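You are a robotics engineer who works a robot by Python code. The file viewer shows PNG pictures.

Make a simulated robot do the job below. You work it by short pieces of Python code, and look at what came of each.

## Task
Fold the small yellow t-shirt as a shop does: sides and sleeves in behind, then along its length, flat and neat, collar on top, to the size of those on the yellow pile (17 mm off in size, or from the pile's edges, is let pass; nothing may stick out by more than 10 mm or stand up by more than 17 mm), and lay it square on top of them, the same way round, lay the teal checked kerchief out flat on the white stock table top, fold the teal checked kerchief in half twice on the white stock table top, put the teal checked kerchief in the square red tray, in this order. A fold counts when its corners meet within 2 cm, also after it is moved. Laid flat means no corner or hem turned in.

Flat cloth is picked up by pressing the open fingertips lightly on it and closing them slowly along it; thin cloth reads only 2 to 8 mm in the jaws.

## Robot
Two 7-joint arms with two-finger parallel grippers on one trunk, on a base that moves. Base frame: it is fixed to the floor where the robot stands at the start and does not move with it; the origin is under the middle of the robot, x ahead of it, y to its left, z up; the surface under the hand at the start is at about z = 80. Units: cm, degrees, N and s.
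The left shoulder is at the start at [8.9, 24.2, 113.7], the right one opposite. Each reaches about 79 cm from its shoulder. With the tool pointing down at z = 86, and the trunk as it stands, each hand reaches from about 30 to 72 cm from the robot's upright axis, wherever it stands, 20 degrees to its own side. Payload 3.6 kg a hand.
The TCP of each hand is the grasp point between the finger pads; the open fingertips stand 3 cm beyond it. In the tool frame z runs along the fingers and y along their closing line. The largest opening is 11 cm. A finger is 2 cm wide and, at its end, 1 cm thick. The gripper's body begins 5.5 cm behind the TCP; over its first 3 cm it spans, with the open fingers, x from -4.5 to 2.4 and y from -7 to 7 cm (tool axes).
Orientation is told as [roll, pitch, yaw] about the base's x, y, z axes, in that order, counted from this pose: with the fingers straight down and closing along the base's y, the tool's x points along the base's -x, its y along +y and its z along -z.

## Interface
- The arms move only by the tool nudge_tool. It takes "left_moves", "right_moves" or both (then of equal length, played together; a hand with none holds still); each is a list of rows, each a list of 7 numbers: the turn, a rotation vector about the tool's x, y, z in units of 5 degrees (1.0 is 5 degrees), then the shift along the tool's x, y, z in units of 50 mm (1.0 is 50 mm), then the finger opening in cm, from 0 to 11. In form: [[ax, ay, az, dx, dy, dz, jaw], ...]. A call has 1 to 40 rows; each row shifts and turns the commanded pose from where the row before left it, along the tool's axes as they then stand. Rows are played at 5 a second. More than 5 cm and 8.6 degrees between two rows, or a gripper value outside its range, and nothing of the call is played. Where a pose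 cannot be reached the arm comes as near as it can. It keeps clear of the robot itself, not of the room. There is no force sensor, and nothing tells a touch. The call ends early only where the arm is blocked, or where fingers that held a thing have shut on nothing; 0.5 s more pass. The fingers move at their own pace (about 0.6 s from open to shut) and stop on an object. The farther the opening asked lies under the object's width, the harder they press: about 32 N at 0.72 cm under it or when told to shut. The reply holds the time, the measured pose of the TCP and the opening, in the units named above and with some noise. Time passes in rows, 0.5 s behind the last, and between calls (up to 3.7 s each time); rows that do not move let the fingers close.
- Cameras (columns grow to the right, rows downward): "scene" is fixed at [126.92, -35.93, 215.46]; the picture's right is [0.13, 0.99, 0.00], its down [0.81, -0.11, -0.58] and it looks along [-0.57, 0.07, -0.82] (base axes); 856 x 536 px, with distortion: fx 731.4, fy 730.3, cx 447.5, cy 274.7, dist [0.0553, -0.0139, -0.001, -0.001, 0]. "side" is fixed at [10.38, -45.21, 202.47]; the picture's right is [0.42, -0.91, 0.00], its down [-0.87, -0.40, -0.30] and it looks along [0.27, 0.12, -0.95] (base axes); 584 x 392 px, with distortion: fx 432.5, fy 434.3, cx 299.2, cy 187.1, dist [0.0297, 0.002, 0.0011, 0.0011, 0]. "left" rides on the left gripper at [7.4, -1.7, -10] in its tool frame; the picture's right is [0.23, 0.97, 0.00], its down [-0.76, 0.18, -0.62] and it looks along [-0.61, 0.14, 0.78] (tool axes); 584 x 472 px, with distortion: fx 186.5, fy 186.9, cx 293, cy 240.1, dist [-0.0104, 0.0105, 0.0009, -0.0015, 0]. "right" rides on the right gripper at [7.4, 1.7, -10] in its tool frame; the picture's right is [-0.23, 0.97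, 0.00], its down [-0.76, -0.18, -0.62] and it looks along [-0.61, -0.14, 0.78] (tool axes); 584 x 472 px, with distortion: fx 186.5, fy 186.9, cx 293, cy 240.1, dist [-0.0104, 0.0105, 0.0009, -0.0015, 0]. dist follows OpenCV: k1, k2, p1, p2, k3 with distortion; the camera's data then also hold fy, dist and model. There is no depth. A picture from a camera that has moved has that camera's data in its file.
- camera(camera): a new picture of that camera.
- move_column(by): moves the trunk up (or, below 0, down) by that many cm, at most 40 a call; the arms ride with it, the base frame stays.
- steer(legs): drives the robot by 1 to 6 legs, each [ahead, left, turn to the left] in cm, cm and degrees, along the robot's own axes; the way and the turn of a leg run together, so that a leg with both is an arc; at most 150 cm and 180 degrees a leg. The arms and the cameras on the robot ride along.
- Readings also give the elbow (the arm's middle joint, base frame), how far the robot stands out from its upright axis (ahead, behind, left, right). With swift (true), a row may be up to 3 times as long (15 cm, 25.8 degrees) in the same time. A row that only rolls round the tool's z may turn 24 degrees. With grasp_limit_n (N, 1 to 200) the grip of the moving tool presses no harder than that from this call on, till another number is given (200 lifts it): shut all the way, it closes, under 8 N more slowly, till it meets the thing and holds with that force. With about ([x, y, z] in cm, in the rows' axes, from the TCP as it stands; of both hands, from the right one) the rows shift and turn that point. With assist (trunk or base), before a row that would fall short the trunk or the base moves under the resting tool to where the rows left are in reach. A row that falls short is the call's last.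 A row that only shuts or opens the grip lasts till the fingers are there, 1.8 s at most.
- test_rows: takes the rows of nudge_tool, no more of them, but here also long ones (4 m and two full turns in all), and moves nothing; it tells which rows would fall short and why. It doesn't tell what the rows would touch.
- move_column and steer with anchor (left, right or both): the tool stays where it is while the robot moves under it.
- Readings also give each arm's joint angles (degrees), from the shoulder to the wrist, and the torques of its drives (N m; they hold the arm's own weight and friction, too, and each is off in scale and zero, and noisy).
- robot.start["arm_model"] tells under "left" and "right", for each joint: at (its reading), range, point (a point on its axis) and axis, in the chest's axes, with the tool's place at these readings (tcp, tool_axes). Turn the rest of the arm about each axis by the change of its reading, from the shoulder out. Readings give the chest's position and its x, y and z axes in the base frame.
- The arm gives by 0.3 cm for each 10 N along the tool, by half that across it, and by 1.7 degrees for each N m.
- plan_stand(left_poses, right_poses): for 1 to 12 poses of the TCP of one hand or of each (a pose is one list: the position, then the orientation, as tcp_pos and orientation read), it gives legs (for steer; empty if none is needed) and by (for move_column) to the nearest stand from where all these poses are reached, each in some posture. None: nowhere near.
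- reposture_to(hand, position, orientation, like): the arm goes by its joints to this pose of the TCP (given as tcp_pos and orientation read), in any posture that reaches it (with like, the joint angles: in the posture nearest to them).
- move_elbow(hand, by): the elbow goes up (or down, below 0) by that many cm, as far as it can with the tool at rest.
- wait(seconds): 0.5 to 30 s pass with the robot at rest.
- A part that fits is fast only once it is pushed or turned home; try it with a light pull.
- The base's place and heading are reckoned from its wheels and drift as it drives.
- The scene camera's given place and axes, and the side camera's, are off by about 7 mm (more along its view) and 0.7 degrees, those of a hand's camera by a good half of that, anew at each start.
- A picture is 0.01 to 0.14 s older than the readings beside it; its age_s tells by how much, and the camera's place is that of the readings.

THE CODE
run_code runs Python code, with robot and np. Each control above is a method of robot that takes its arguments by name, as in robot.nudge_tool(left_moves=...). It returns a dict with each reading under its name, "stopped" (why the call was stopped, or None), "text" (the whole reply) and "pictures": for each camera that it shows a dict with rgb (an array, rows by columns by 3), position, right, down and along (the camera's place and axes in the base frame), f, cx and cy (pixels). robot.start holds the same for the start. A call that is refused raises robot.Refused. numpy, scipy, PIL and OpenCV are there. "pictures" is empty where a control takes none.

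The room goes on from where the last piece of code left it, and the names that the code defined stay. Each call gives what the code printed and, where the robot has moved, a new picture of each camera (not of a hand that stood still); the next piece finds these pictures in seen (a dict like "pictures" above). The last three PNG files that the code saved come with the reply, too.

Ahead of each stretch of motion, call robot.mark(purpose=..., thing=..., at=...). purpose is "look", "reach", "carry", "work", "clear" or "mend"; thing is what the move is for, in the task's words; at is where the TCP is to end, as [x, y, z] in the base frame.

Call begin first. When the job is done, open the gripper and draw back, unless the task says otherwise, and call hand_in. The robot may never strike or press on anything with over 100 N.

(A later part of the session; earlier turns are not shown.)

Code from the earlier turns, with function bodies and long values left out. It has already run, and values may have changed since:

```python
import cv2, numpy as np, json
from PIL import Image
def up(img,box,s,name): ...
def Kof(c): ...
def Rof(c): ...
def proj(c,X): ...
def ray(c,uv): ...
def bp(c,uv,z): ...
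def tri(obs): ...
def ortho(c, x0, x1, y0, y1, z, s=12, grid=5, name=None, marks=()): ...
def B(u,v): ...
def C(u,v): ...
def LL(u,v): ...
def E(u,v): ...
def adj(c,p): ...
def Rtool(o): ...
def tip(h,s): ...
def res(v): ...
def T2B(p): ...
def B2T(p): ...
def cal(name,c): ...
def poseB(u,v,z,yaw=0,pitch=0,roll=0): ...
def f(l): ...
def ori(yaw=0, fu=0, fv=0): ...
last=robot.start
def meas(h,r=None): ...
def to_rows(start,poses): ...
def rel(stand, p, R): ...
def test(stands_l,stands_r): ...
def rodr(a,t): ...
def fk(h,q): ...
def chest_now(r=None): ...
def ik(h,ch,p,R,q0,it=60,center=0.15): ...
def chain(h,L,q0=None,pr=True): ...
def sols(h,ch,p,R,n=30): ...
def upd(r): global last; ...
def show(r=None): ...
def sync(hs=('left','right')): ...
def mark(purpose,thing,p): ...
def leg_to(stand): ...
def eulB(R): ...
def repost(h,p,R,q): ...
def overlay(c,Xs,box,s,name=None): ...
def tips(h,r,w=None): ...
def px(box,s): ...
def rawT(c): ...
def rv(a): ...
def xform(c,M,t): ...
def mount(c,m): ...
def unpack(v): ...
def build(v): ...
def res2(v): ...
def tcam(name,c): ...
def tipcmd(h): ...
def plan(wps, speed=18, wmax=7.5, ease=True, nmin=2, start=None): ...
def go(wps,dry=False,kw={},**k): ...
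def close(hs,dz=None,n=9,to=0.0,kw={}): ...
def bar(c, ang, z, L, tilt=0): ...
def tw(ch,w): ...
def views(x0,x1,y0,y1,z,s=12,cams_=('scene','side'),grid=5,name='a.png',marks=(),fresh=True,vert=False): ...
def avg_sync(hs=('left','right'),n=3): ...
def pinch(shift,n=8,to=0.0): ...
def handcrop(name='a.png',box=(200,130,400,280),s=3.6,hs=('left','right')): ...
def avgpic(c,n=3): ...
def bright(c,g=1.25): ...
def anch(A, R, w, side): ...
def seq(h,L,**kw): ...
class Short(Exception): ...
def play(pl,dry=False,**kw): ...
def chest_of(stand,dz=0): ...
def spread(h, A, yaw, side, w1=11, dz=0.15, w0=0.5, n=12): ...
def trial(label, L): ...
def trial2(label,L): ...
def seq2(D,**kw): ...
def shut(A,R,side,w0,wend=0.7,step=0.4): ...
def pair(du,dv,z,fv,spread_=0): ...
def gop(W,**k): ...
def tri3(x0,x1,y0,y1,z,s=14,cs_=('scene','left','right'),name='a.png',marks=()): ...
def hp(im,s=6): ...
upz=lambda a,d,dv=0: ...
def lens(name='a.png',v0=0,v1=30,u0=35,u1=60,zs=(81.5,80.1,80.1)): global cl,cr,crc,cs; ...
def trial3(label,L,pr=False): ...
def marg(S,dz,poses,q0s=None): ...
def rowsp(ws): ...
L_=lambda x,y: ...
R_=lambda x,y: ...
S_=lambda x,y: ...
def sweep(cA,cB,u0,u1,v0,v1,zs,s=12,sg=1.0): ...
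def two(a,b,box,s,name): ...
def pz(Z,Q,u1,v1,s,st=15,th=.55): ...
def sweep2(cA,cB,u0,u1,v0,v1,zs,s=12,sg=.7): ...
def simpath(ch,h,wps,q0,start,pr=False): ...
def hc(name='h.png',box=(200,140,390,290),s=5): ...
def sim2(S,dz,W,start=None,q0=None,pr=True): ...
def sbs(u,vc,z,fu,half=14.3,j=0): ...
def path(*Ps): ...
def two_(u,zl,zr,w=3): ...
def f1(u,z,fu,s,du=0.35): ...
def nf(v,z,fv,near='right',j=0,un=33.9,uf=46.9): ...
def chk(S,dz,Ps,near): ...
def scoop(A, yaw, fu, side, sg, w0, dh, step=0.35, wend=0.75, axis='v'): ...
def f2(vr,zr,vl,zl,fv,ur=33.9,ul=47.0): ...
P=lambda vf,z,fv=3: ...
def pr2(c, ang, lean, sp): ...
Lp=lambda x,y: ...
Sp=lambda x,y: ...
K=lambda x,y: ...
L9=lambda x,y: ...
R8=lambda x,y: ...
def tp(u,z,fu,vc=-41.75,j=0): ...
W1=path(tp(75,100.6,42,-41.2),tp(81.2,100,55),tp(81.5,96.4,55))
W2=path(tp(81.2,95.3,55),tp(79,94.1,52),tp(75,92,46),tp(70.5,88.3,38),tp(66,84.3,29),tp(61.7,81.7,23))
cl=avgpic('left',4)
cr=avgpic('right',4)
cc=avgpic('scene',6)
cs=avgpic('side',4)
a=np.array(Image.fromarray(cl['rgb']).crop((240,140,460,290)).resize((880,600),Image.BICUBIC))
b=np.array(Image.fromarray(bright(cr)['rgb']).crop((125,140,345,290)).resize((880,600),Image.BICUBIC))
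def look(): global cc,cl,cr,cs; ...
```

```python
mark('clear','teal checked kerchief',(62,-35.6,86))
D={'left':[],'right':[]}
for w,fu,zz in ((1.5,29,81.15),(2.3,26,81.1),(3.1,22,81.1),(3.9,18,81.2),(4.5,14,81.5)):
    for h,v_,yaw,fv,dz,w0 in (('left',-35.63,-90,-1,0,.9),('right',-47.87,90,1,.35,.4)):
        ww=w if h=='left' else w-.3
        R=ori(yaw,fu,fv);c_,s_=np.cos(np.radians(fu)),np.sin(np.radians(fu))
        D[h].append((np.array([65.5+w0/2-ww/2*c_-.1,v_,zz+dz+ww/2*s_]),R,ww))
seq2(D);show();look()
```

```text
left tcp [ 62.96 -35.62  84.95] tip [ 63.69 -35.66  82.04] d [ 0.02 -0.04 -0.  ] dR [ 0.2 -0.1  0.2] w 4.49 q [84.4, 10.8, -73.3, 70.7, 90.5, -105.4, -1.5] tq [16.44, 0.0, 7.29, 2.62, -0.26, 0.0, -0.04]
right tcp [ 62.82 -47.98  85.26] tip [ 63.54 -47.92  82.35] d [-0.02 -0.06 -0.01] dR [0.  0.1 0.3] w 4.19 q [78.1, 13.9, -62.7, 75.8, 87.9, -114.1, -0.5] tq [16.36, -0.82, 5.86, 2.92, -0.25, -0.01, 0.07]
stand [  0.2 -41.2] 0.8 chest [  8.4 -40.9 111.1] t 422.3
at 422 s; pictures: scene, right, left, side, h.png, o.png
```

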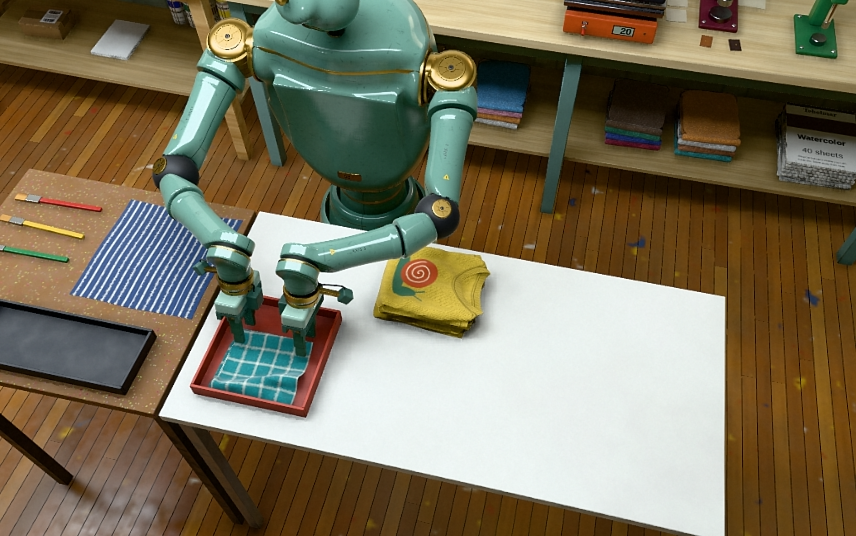

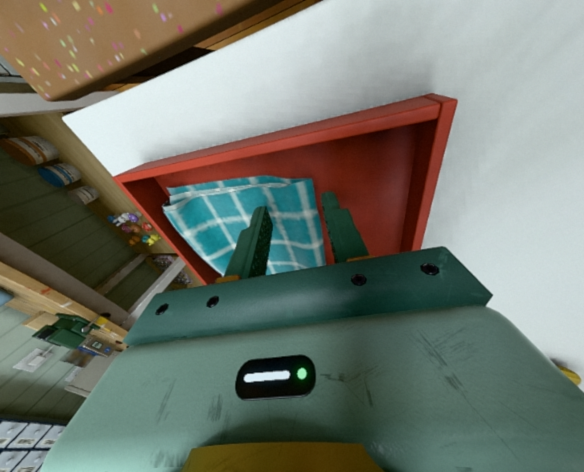

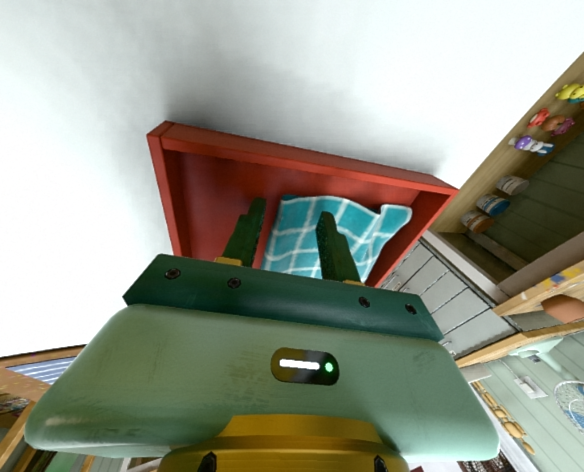

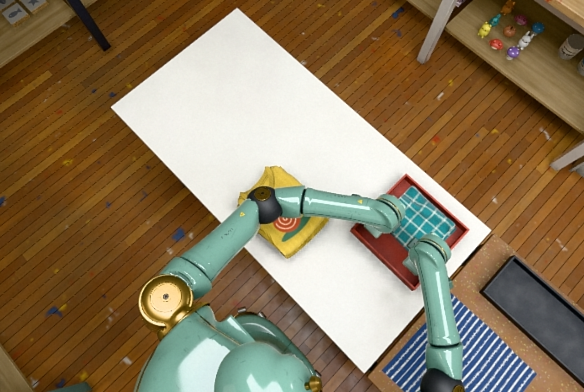

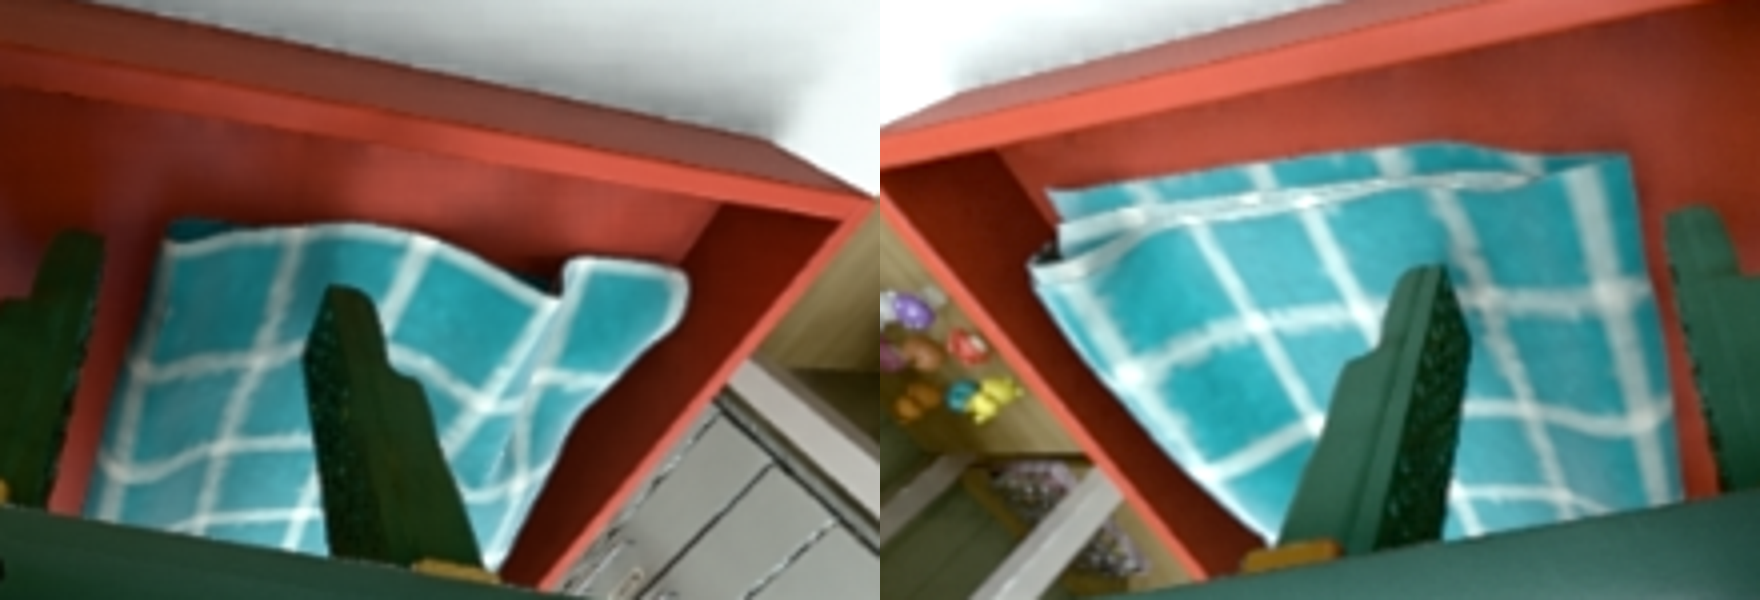

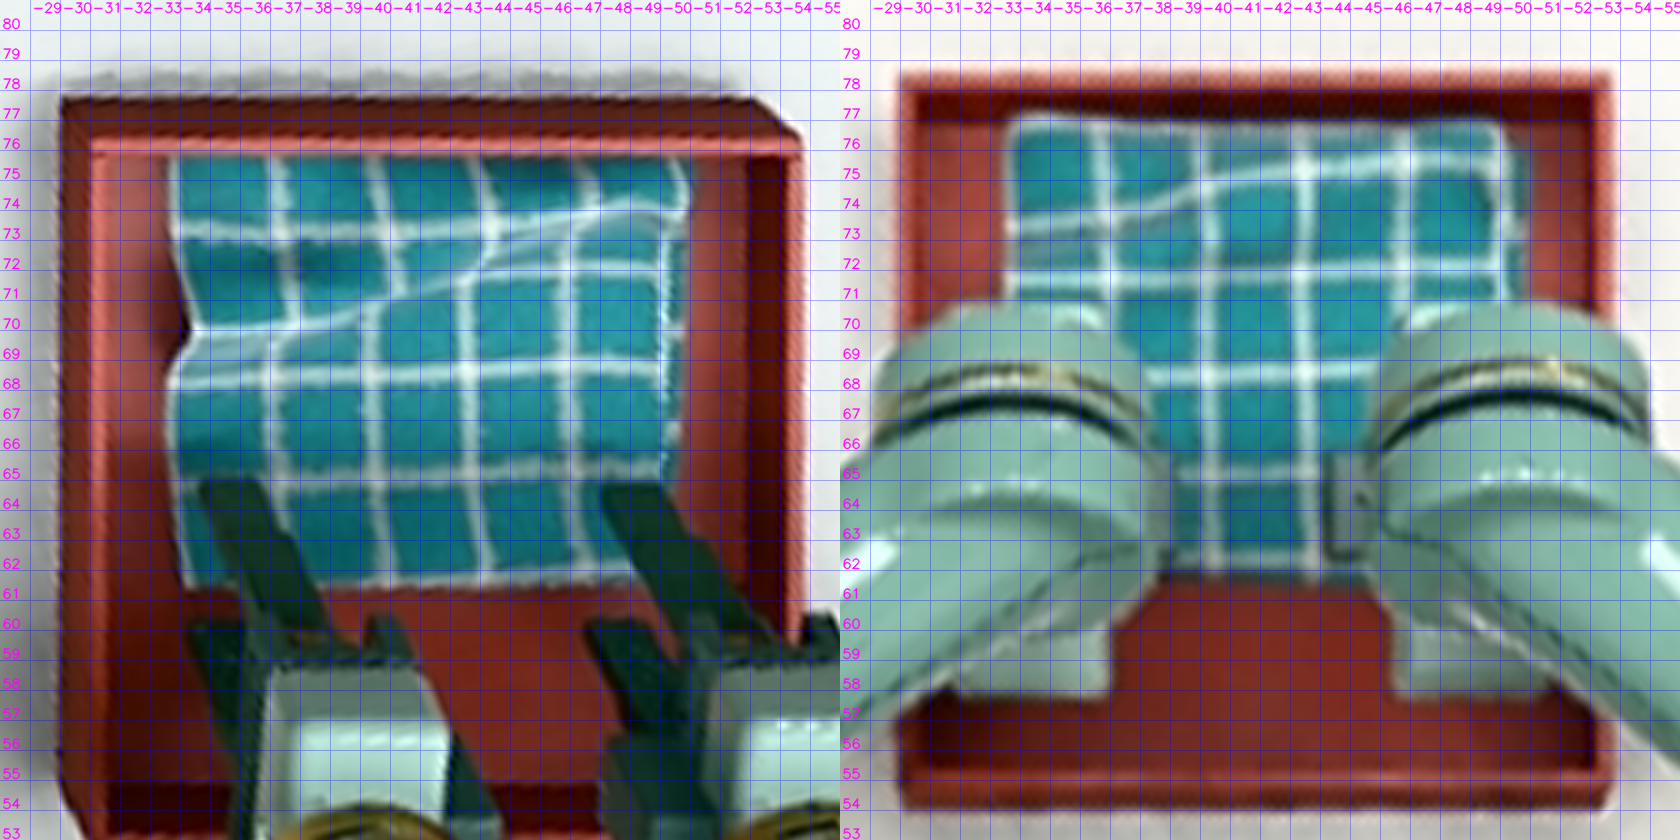

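```python
Image.fromarray(np.hstack([ortho(cl,56,80,-44,-30,81.0,42,1),ortho(bright(cr),56,80,-54,-40,81.3,42,1)])).save('o2.png')
```

```text
at 422 s; pictures: o2.png
```

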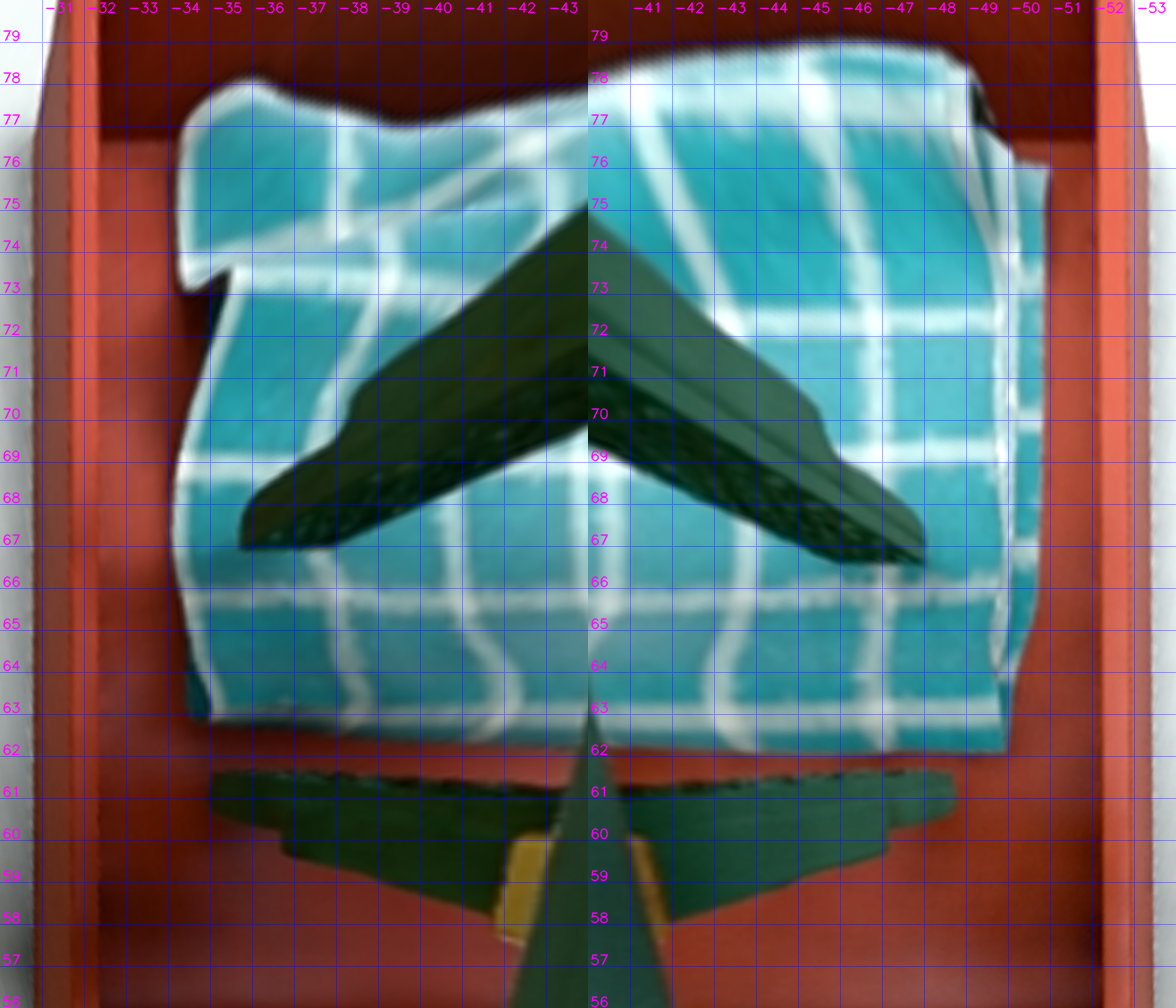

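```python
mark('work','teal checked kerchief',(63.9,-35.9,83.8))
def bs(w,dz=0,fu=1.3):
    return {'left':anch((62.5,-35.9,80.72+dz),ori(-90,fu,-1),w,-1),'right':anch((61.9,-47.8,80.98+dz),ori(90,fu,1),w,1)}
go(path(bs(4.7,.9,6),bs(4.7)),speed=6,wmax=4);show();look()
```

```text
left tcp [ 64.76 -35.92  83.74] tip [ 64.84 -35.97  80.74] d [-0.02 -0.07 -0.03] dR [-0.1 -0.2  0.2] w 4.49 q [87.2, -0.5, -69.7, 42.9, 99.5, -109.1, -15.4] tq [17.12, 0.26, 5.57, 3.41, -0.06, 0.01, -0.09]
right tcp [ 64.16 -47.88  84.02] tip [ 64.22 -47.82  81.02] d [-0.02 -0.02 -0.01] dR [0.1 0.1 0.1] w 4.79 q [82.1, 5.6, -60.6, 53.2, 96.9, -118.1, -9.5] tq [17.45, -0.96, 4.2, 2.75, 0.1, -0.18, 0.06]
stand [  0.2 -41.2] 0.8 chest [  8.4 -40.9 111.1] t 424.0
at 424 s; pictures: scene, right, left, side, h.png, o.png
```

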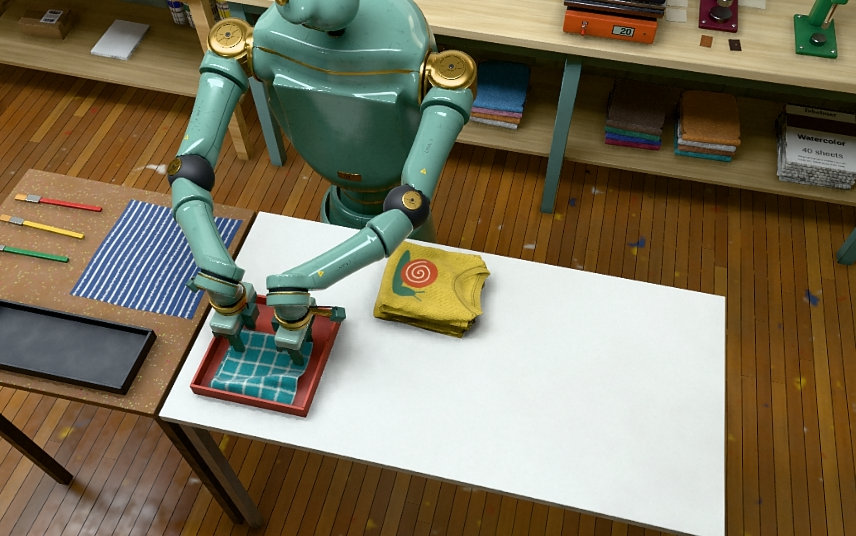

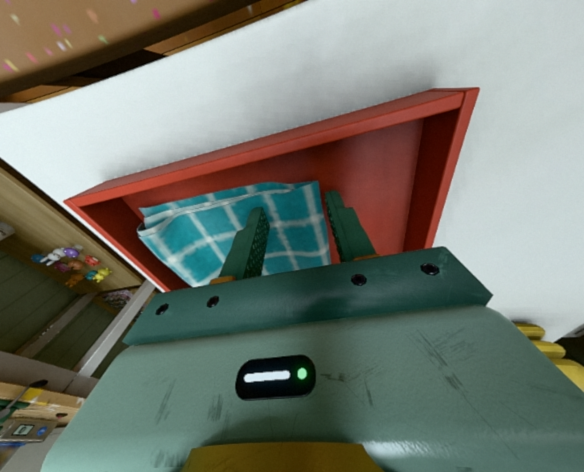

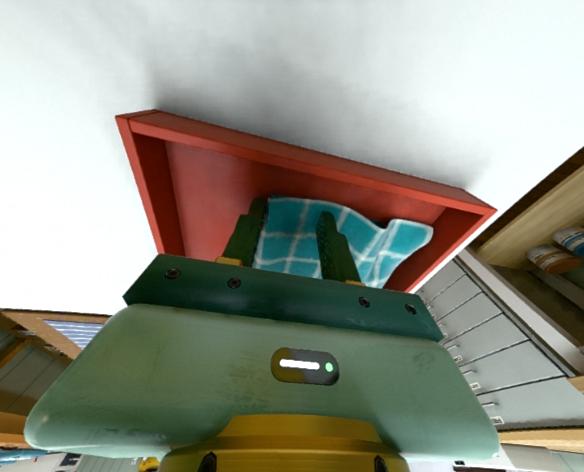

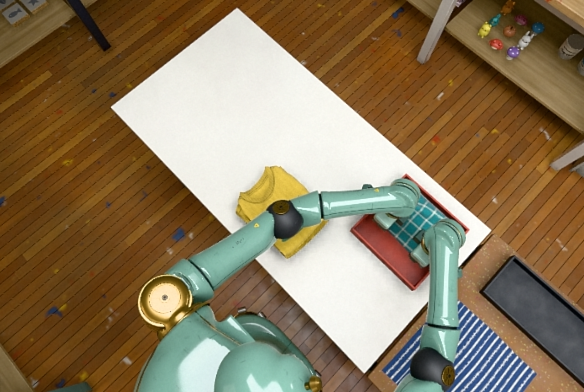

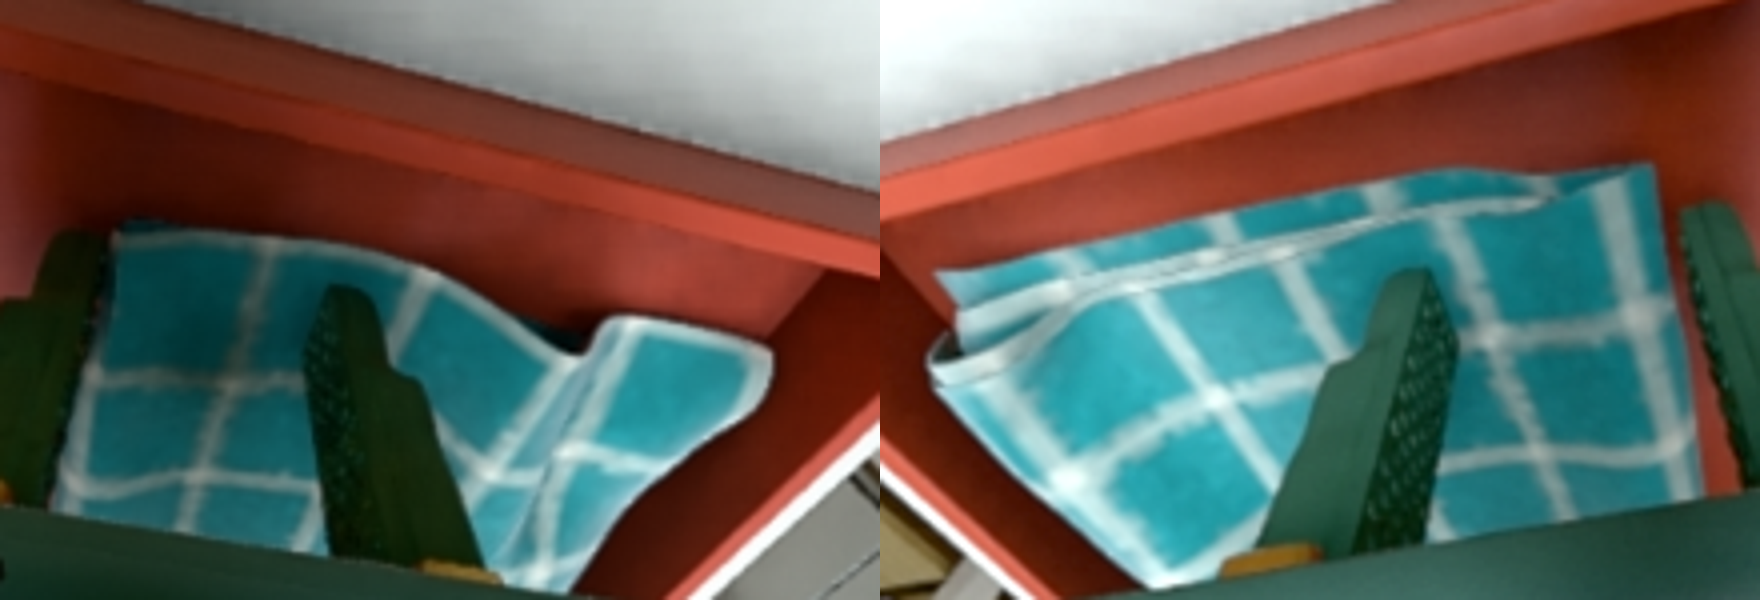

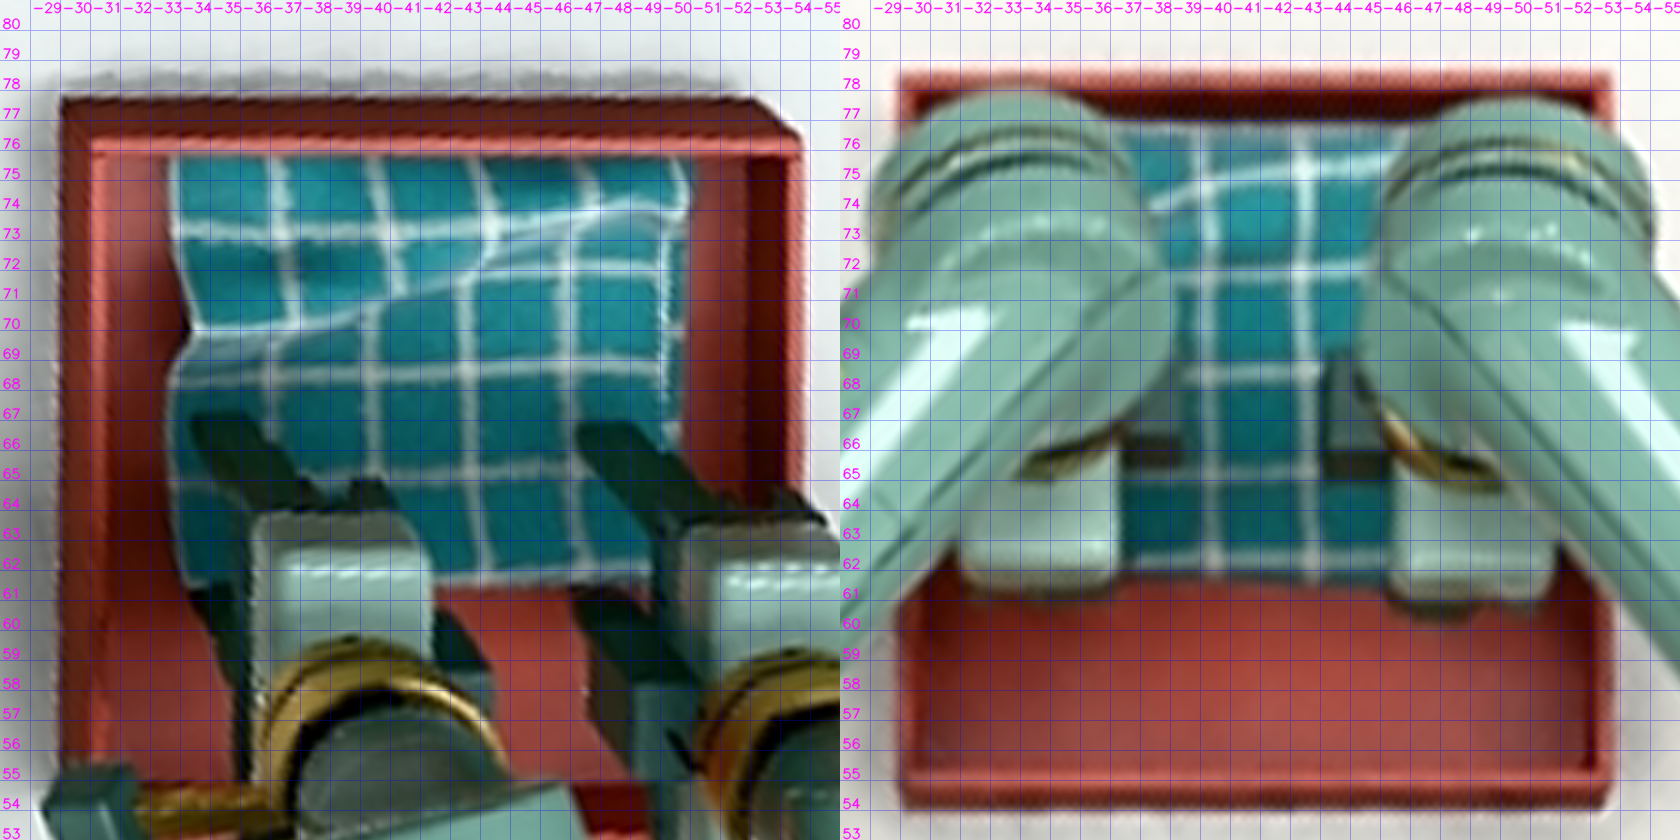

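```python
look()
print(bs(4.7))
```

```text
{'left': (array([ 64.84939515, -35.89953473,  80.77331253]), array([[ 1.97987803e-04,  9.99742616e-01,  2.26861817e-02],
       [ 9.99847702e-01,  1.97987803e-04, -1.74509090e-02],
       [-1.74509090e-02,  2.26861817e-02, -9.99590318e-01]]), 4.7), 'right': (array([ 64.24939515, -47.80046527,  81.03331253]), array([[ 1.97987803e-04, -9.99742616e-01,  2.26861817e-02],
       [-9.99847702e-01,  1.97987803e-04,  1.74509090e-02],
       [-1.74509090e-02, -2.26861817e-02, -9.99590318e-01]]), 4.7)}
at 424 s; pictures: h.png, o.png
```

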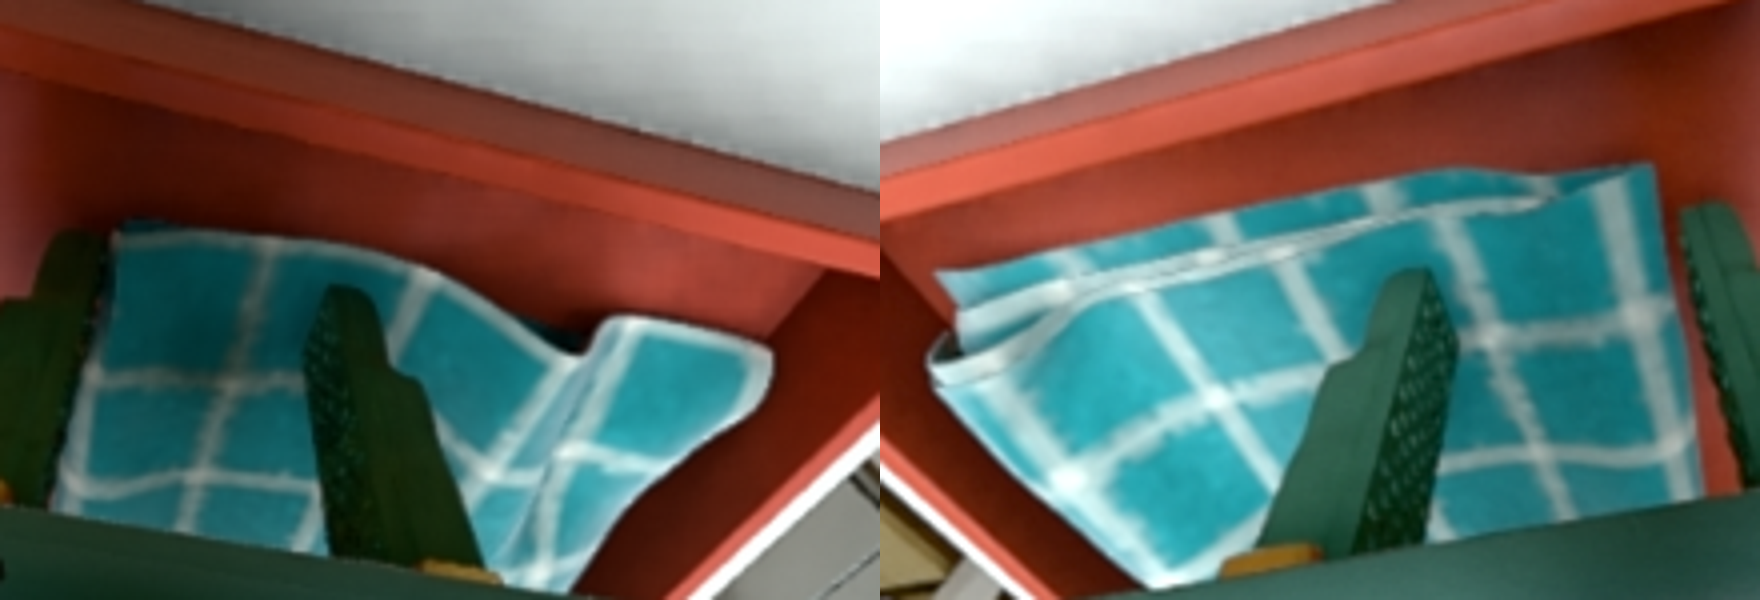

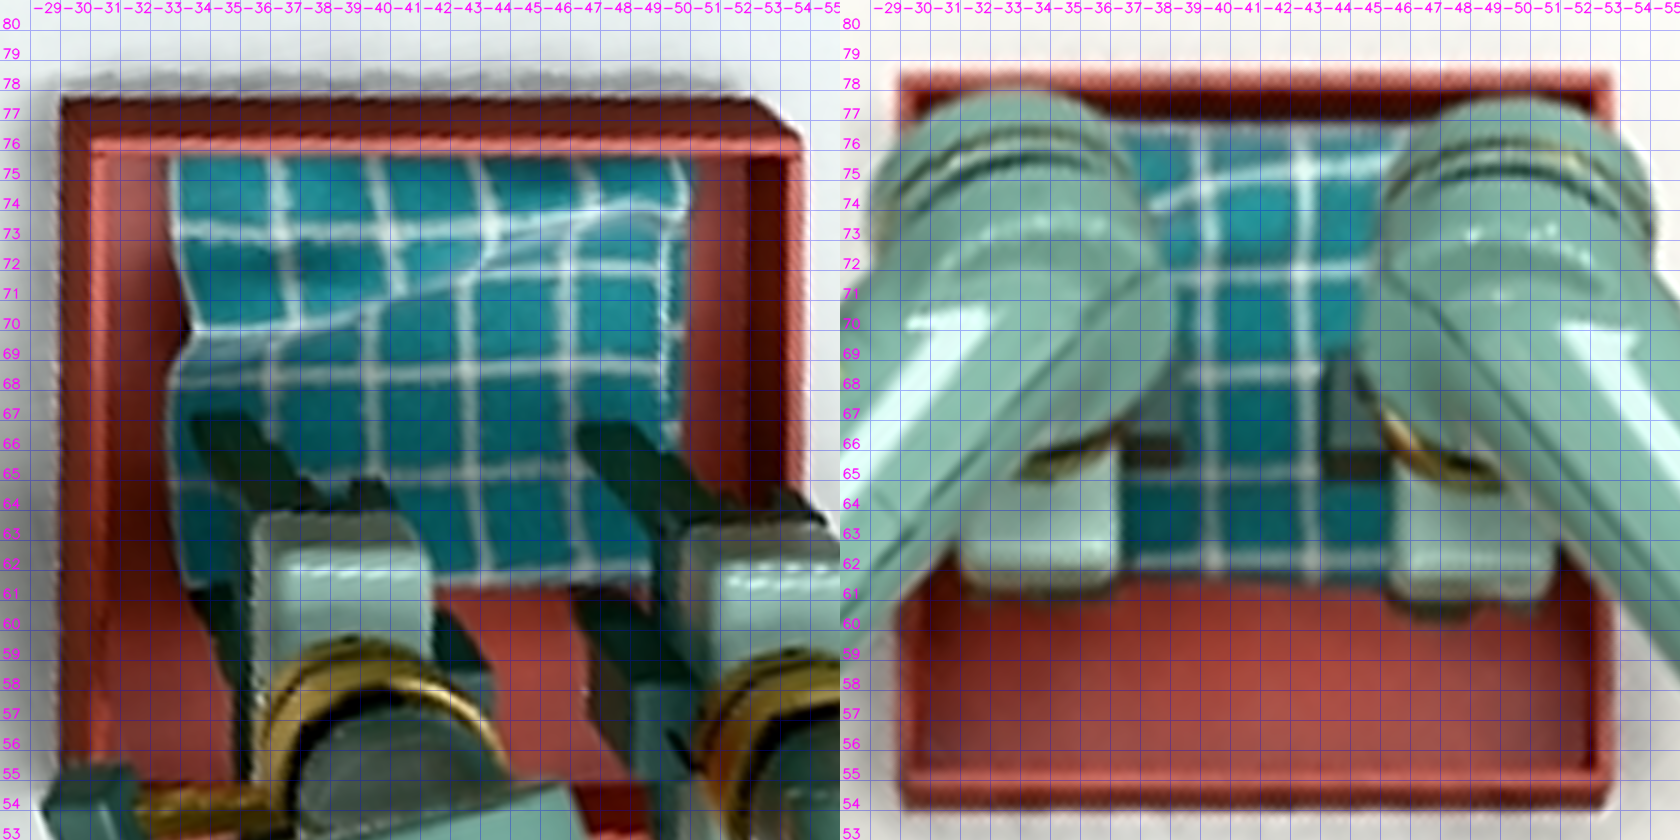

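```python
mark('mend','teal checked kerchief',(63.5,-41.8,80.8))
r=seq2(path(bs(4.7,-0.08),bs(4.3,-0.1),bs(3.9,-0.1),bs(3.6,-0.1)))
look()
```

```text
at 425 s; pictures: scene, right, left, side, h.png, o.png
```

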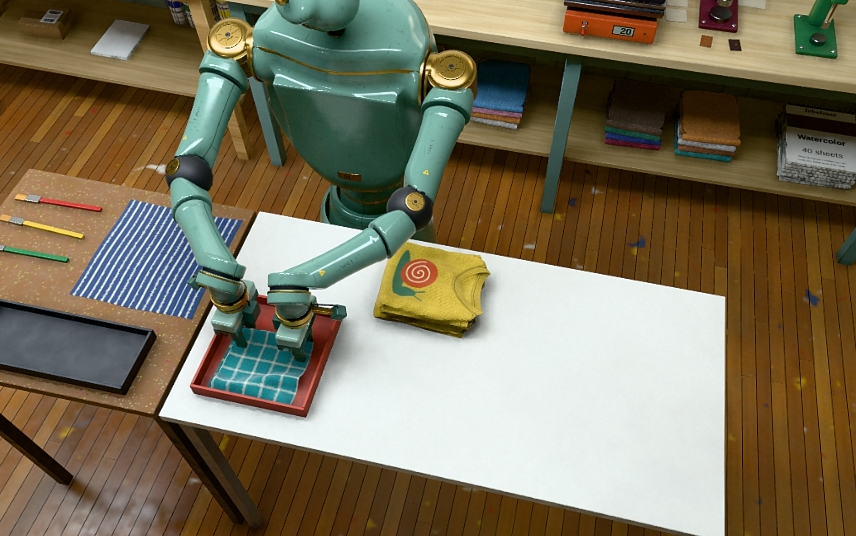

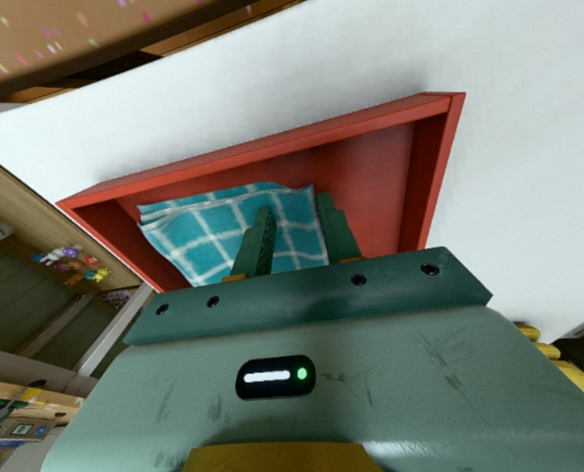

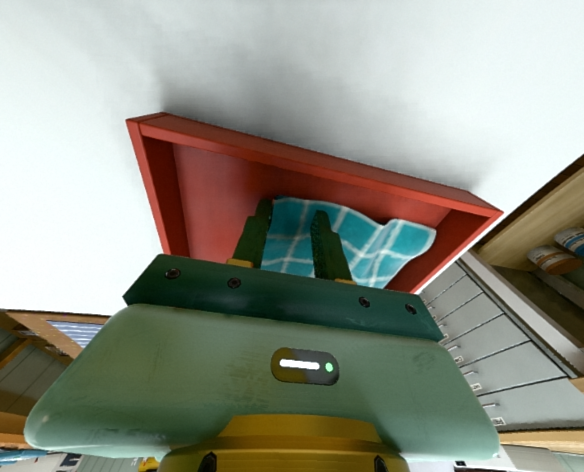

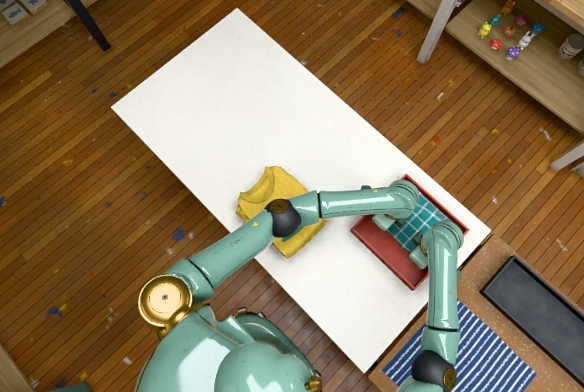

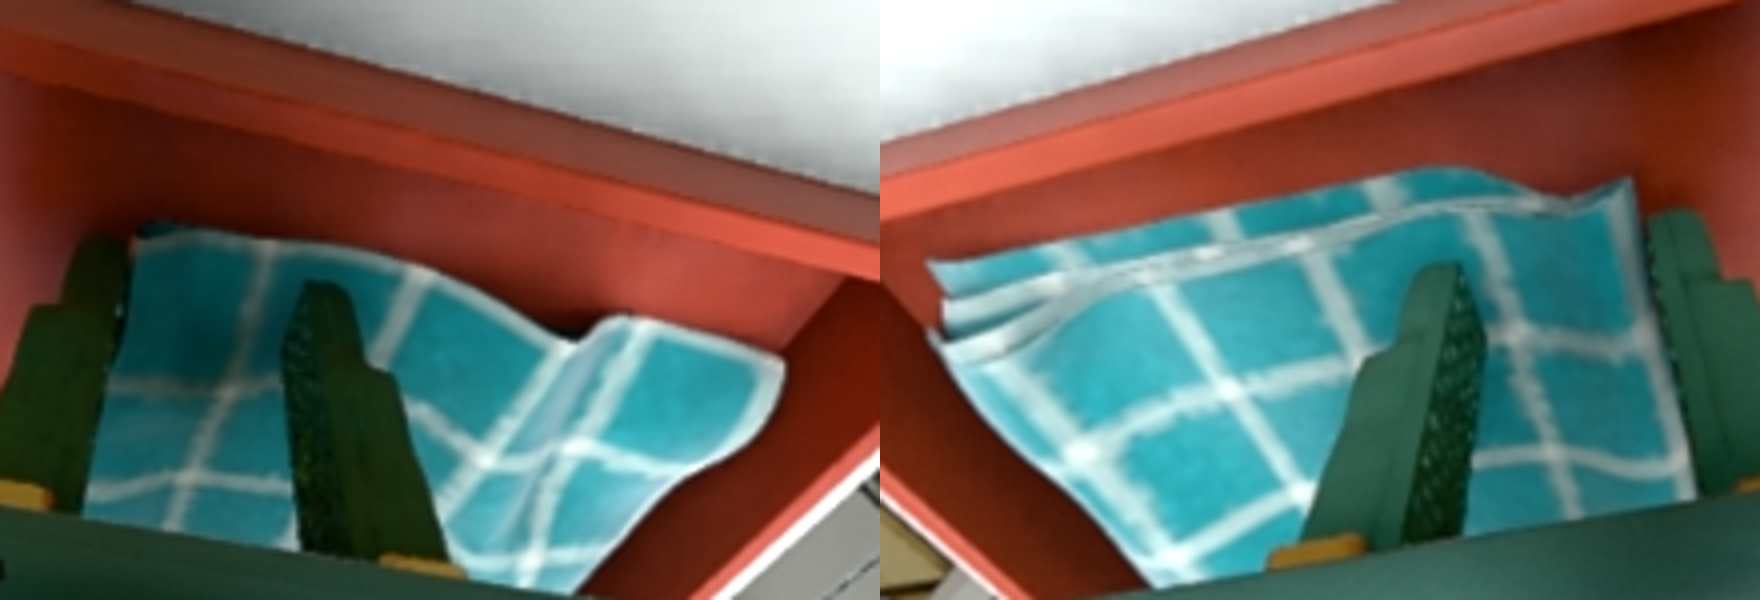

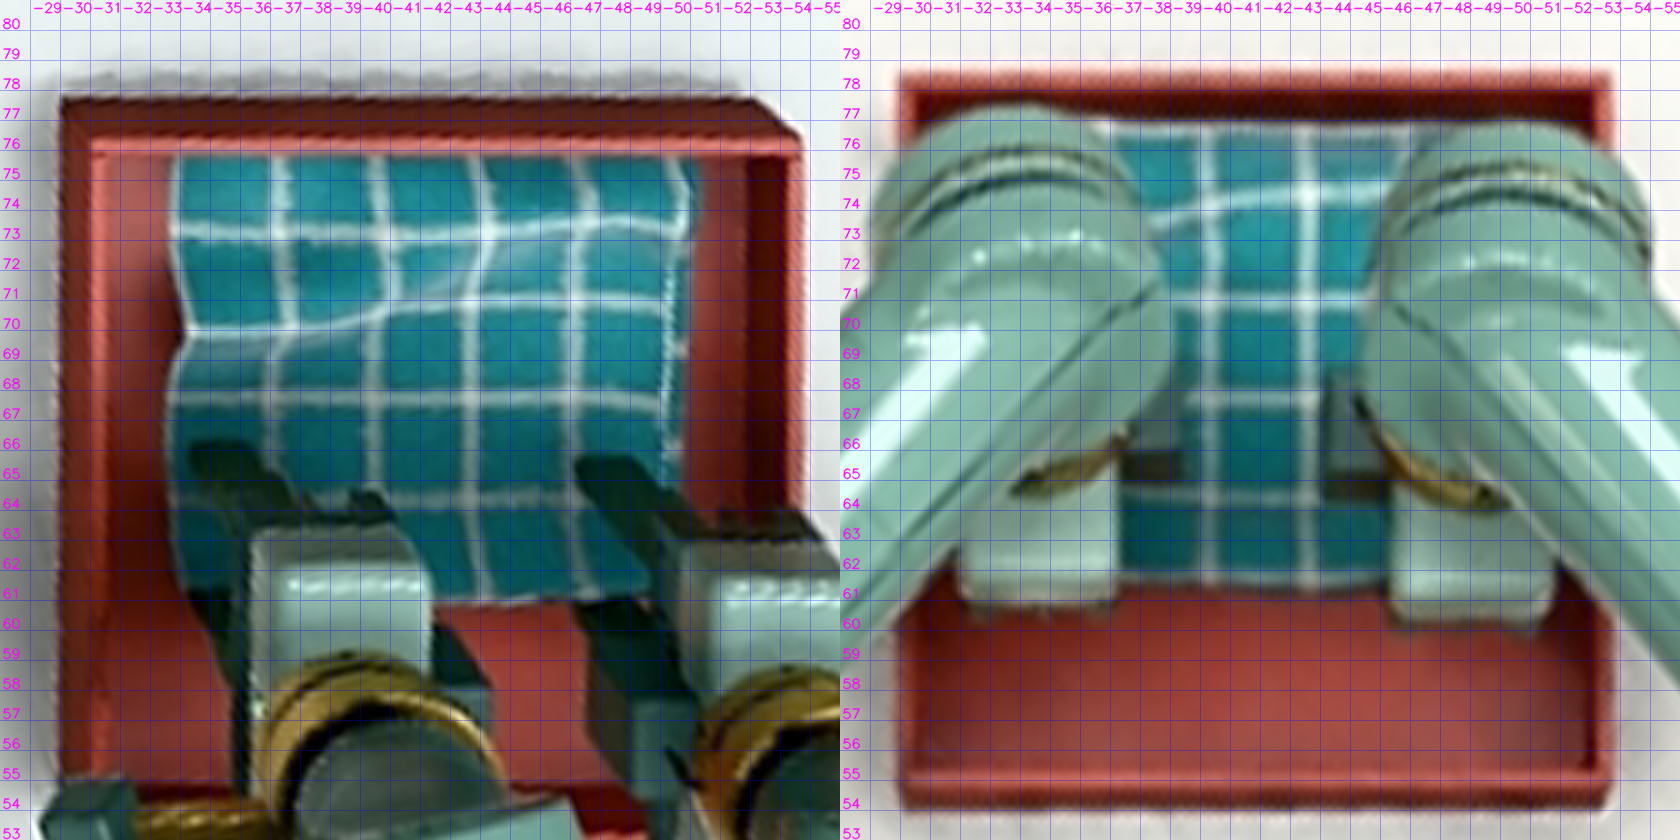

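```python
a=ortho(bright(cr),58,80,-55,-42,80.8,40,1)
b=ortho(cl,58,80,-41,-28,80.6,40,1)
Image.fromarray(np.hstack([b,a])).save('o2.png')
show(r)
```

```text
left tcp [ 64.27 -35.88  83.67] tip [ 64.35 -35.94  80.67] d [ 0.04 -0.03  0.01] dR [-0.1 -0.2  0.2] w 3.5 q [86.7, 0.7, -69.9, 45.6, 99.9, -109.9, -13.6] tq [17.62, 0.03, 5.0, 2.53, 0.04, -0.11, -0.05]
right tcp [ 63.6  -47.9   83.92] tip [ 63.67 -47.84  80.92] d [-0.03 -0.04  0.  ] dR [0.  0.  0.2] w 3.56 q [81.4, 6.7, -60.9, 56.0, 97.5, -118.8, -7.7] tq [17.07, -1.99, 4.2, 2.25, 0.18, -0.07, 0.05]
stand [  0.2 -41.2] 0.8 chest [  8.4 -40.9 111.1] t 425.3
at 425 s; pictures: o2.png
```

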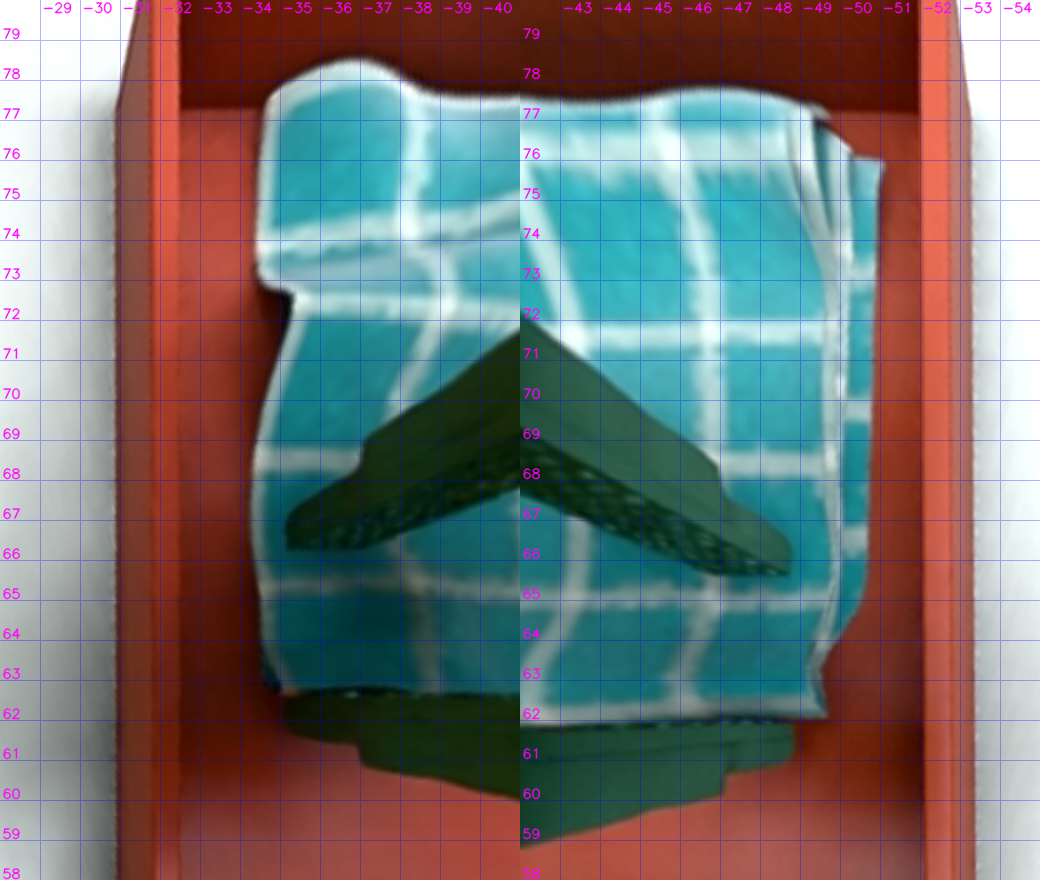

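```python
def bs2(wl,wr,dz=0,dv=0,fu=1.3):
    return {'left':anch((62.5,-35.9+dv,80.72+dz),ori(-90,fu,-1),wl,-1),'right':anch((61.9,-47.8+dv,80.98+dz),ori(90,fu,1),wr,1)}
def ho(name='o2.png'):
    a=ortho(bright(cr),58,80,-55,-42,80.8,40,1);b=ortho(cl,58,80,-41,-28,80.6,40,1)
    Image.fromarray(np.hstack([b,a])).save(name)
r=seq2(path(bs2(3.25,3.2,-0.07,-.1),bs2(2.9,2.8,-0.07,-.2),bs2(2.6,2.45,-0.07,-.3)))
show(r);look();ho()
```

```text
left tcp [ 63.78 -36.15  83.7 ] tip [ 63.85 -36.21  80.7 ] d [ 0.05 -0.01  0.02] dR [-0.1 -0.1  0.1] w 2.41 q [86.3, 1.3, -70.1, 47.9, 100.4, -110.6, -11.7] tq [16.79, 0.1, 5.28, 2.82, -0.07, 0.09, -0.05]
right tcp [ 62.99 -48.2   83.96] tip [ 63.06 -48.14  80.96] d [-0.06 -0.05  0.02] dR [ 0.1 -0.1  0.2] w 2.28 q [80.7, 8.2, -61.1, 59.4, 98.4, -119.7, -5.7] tq [16.86, -1.46, 4.41, 2.05, 0.05, -0.29, 0.06]
stand [  0.2 -41.2] 0.8 chest [  8.3 -40.9 111.1] t 426.4
at 427 s; pictures: scene, right, left, side, h.png, o.png, o2.png
```

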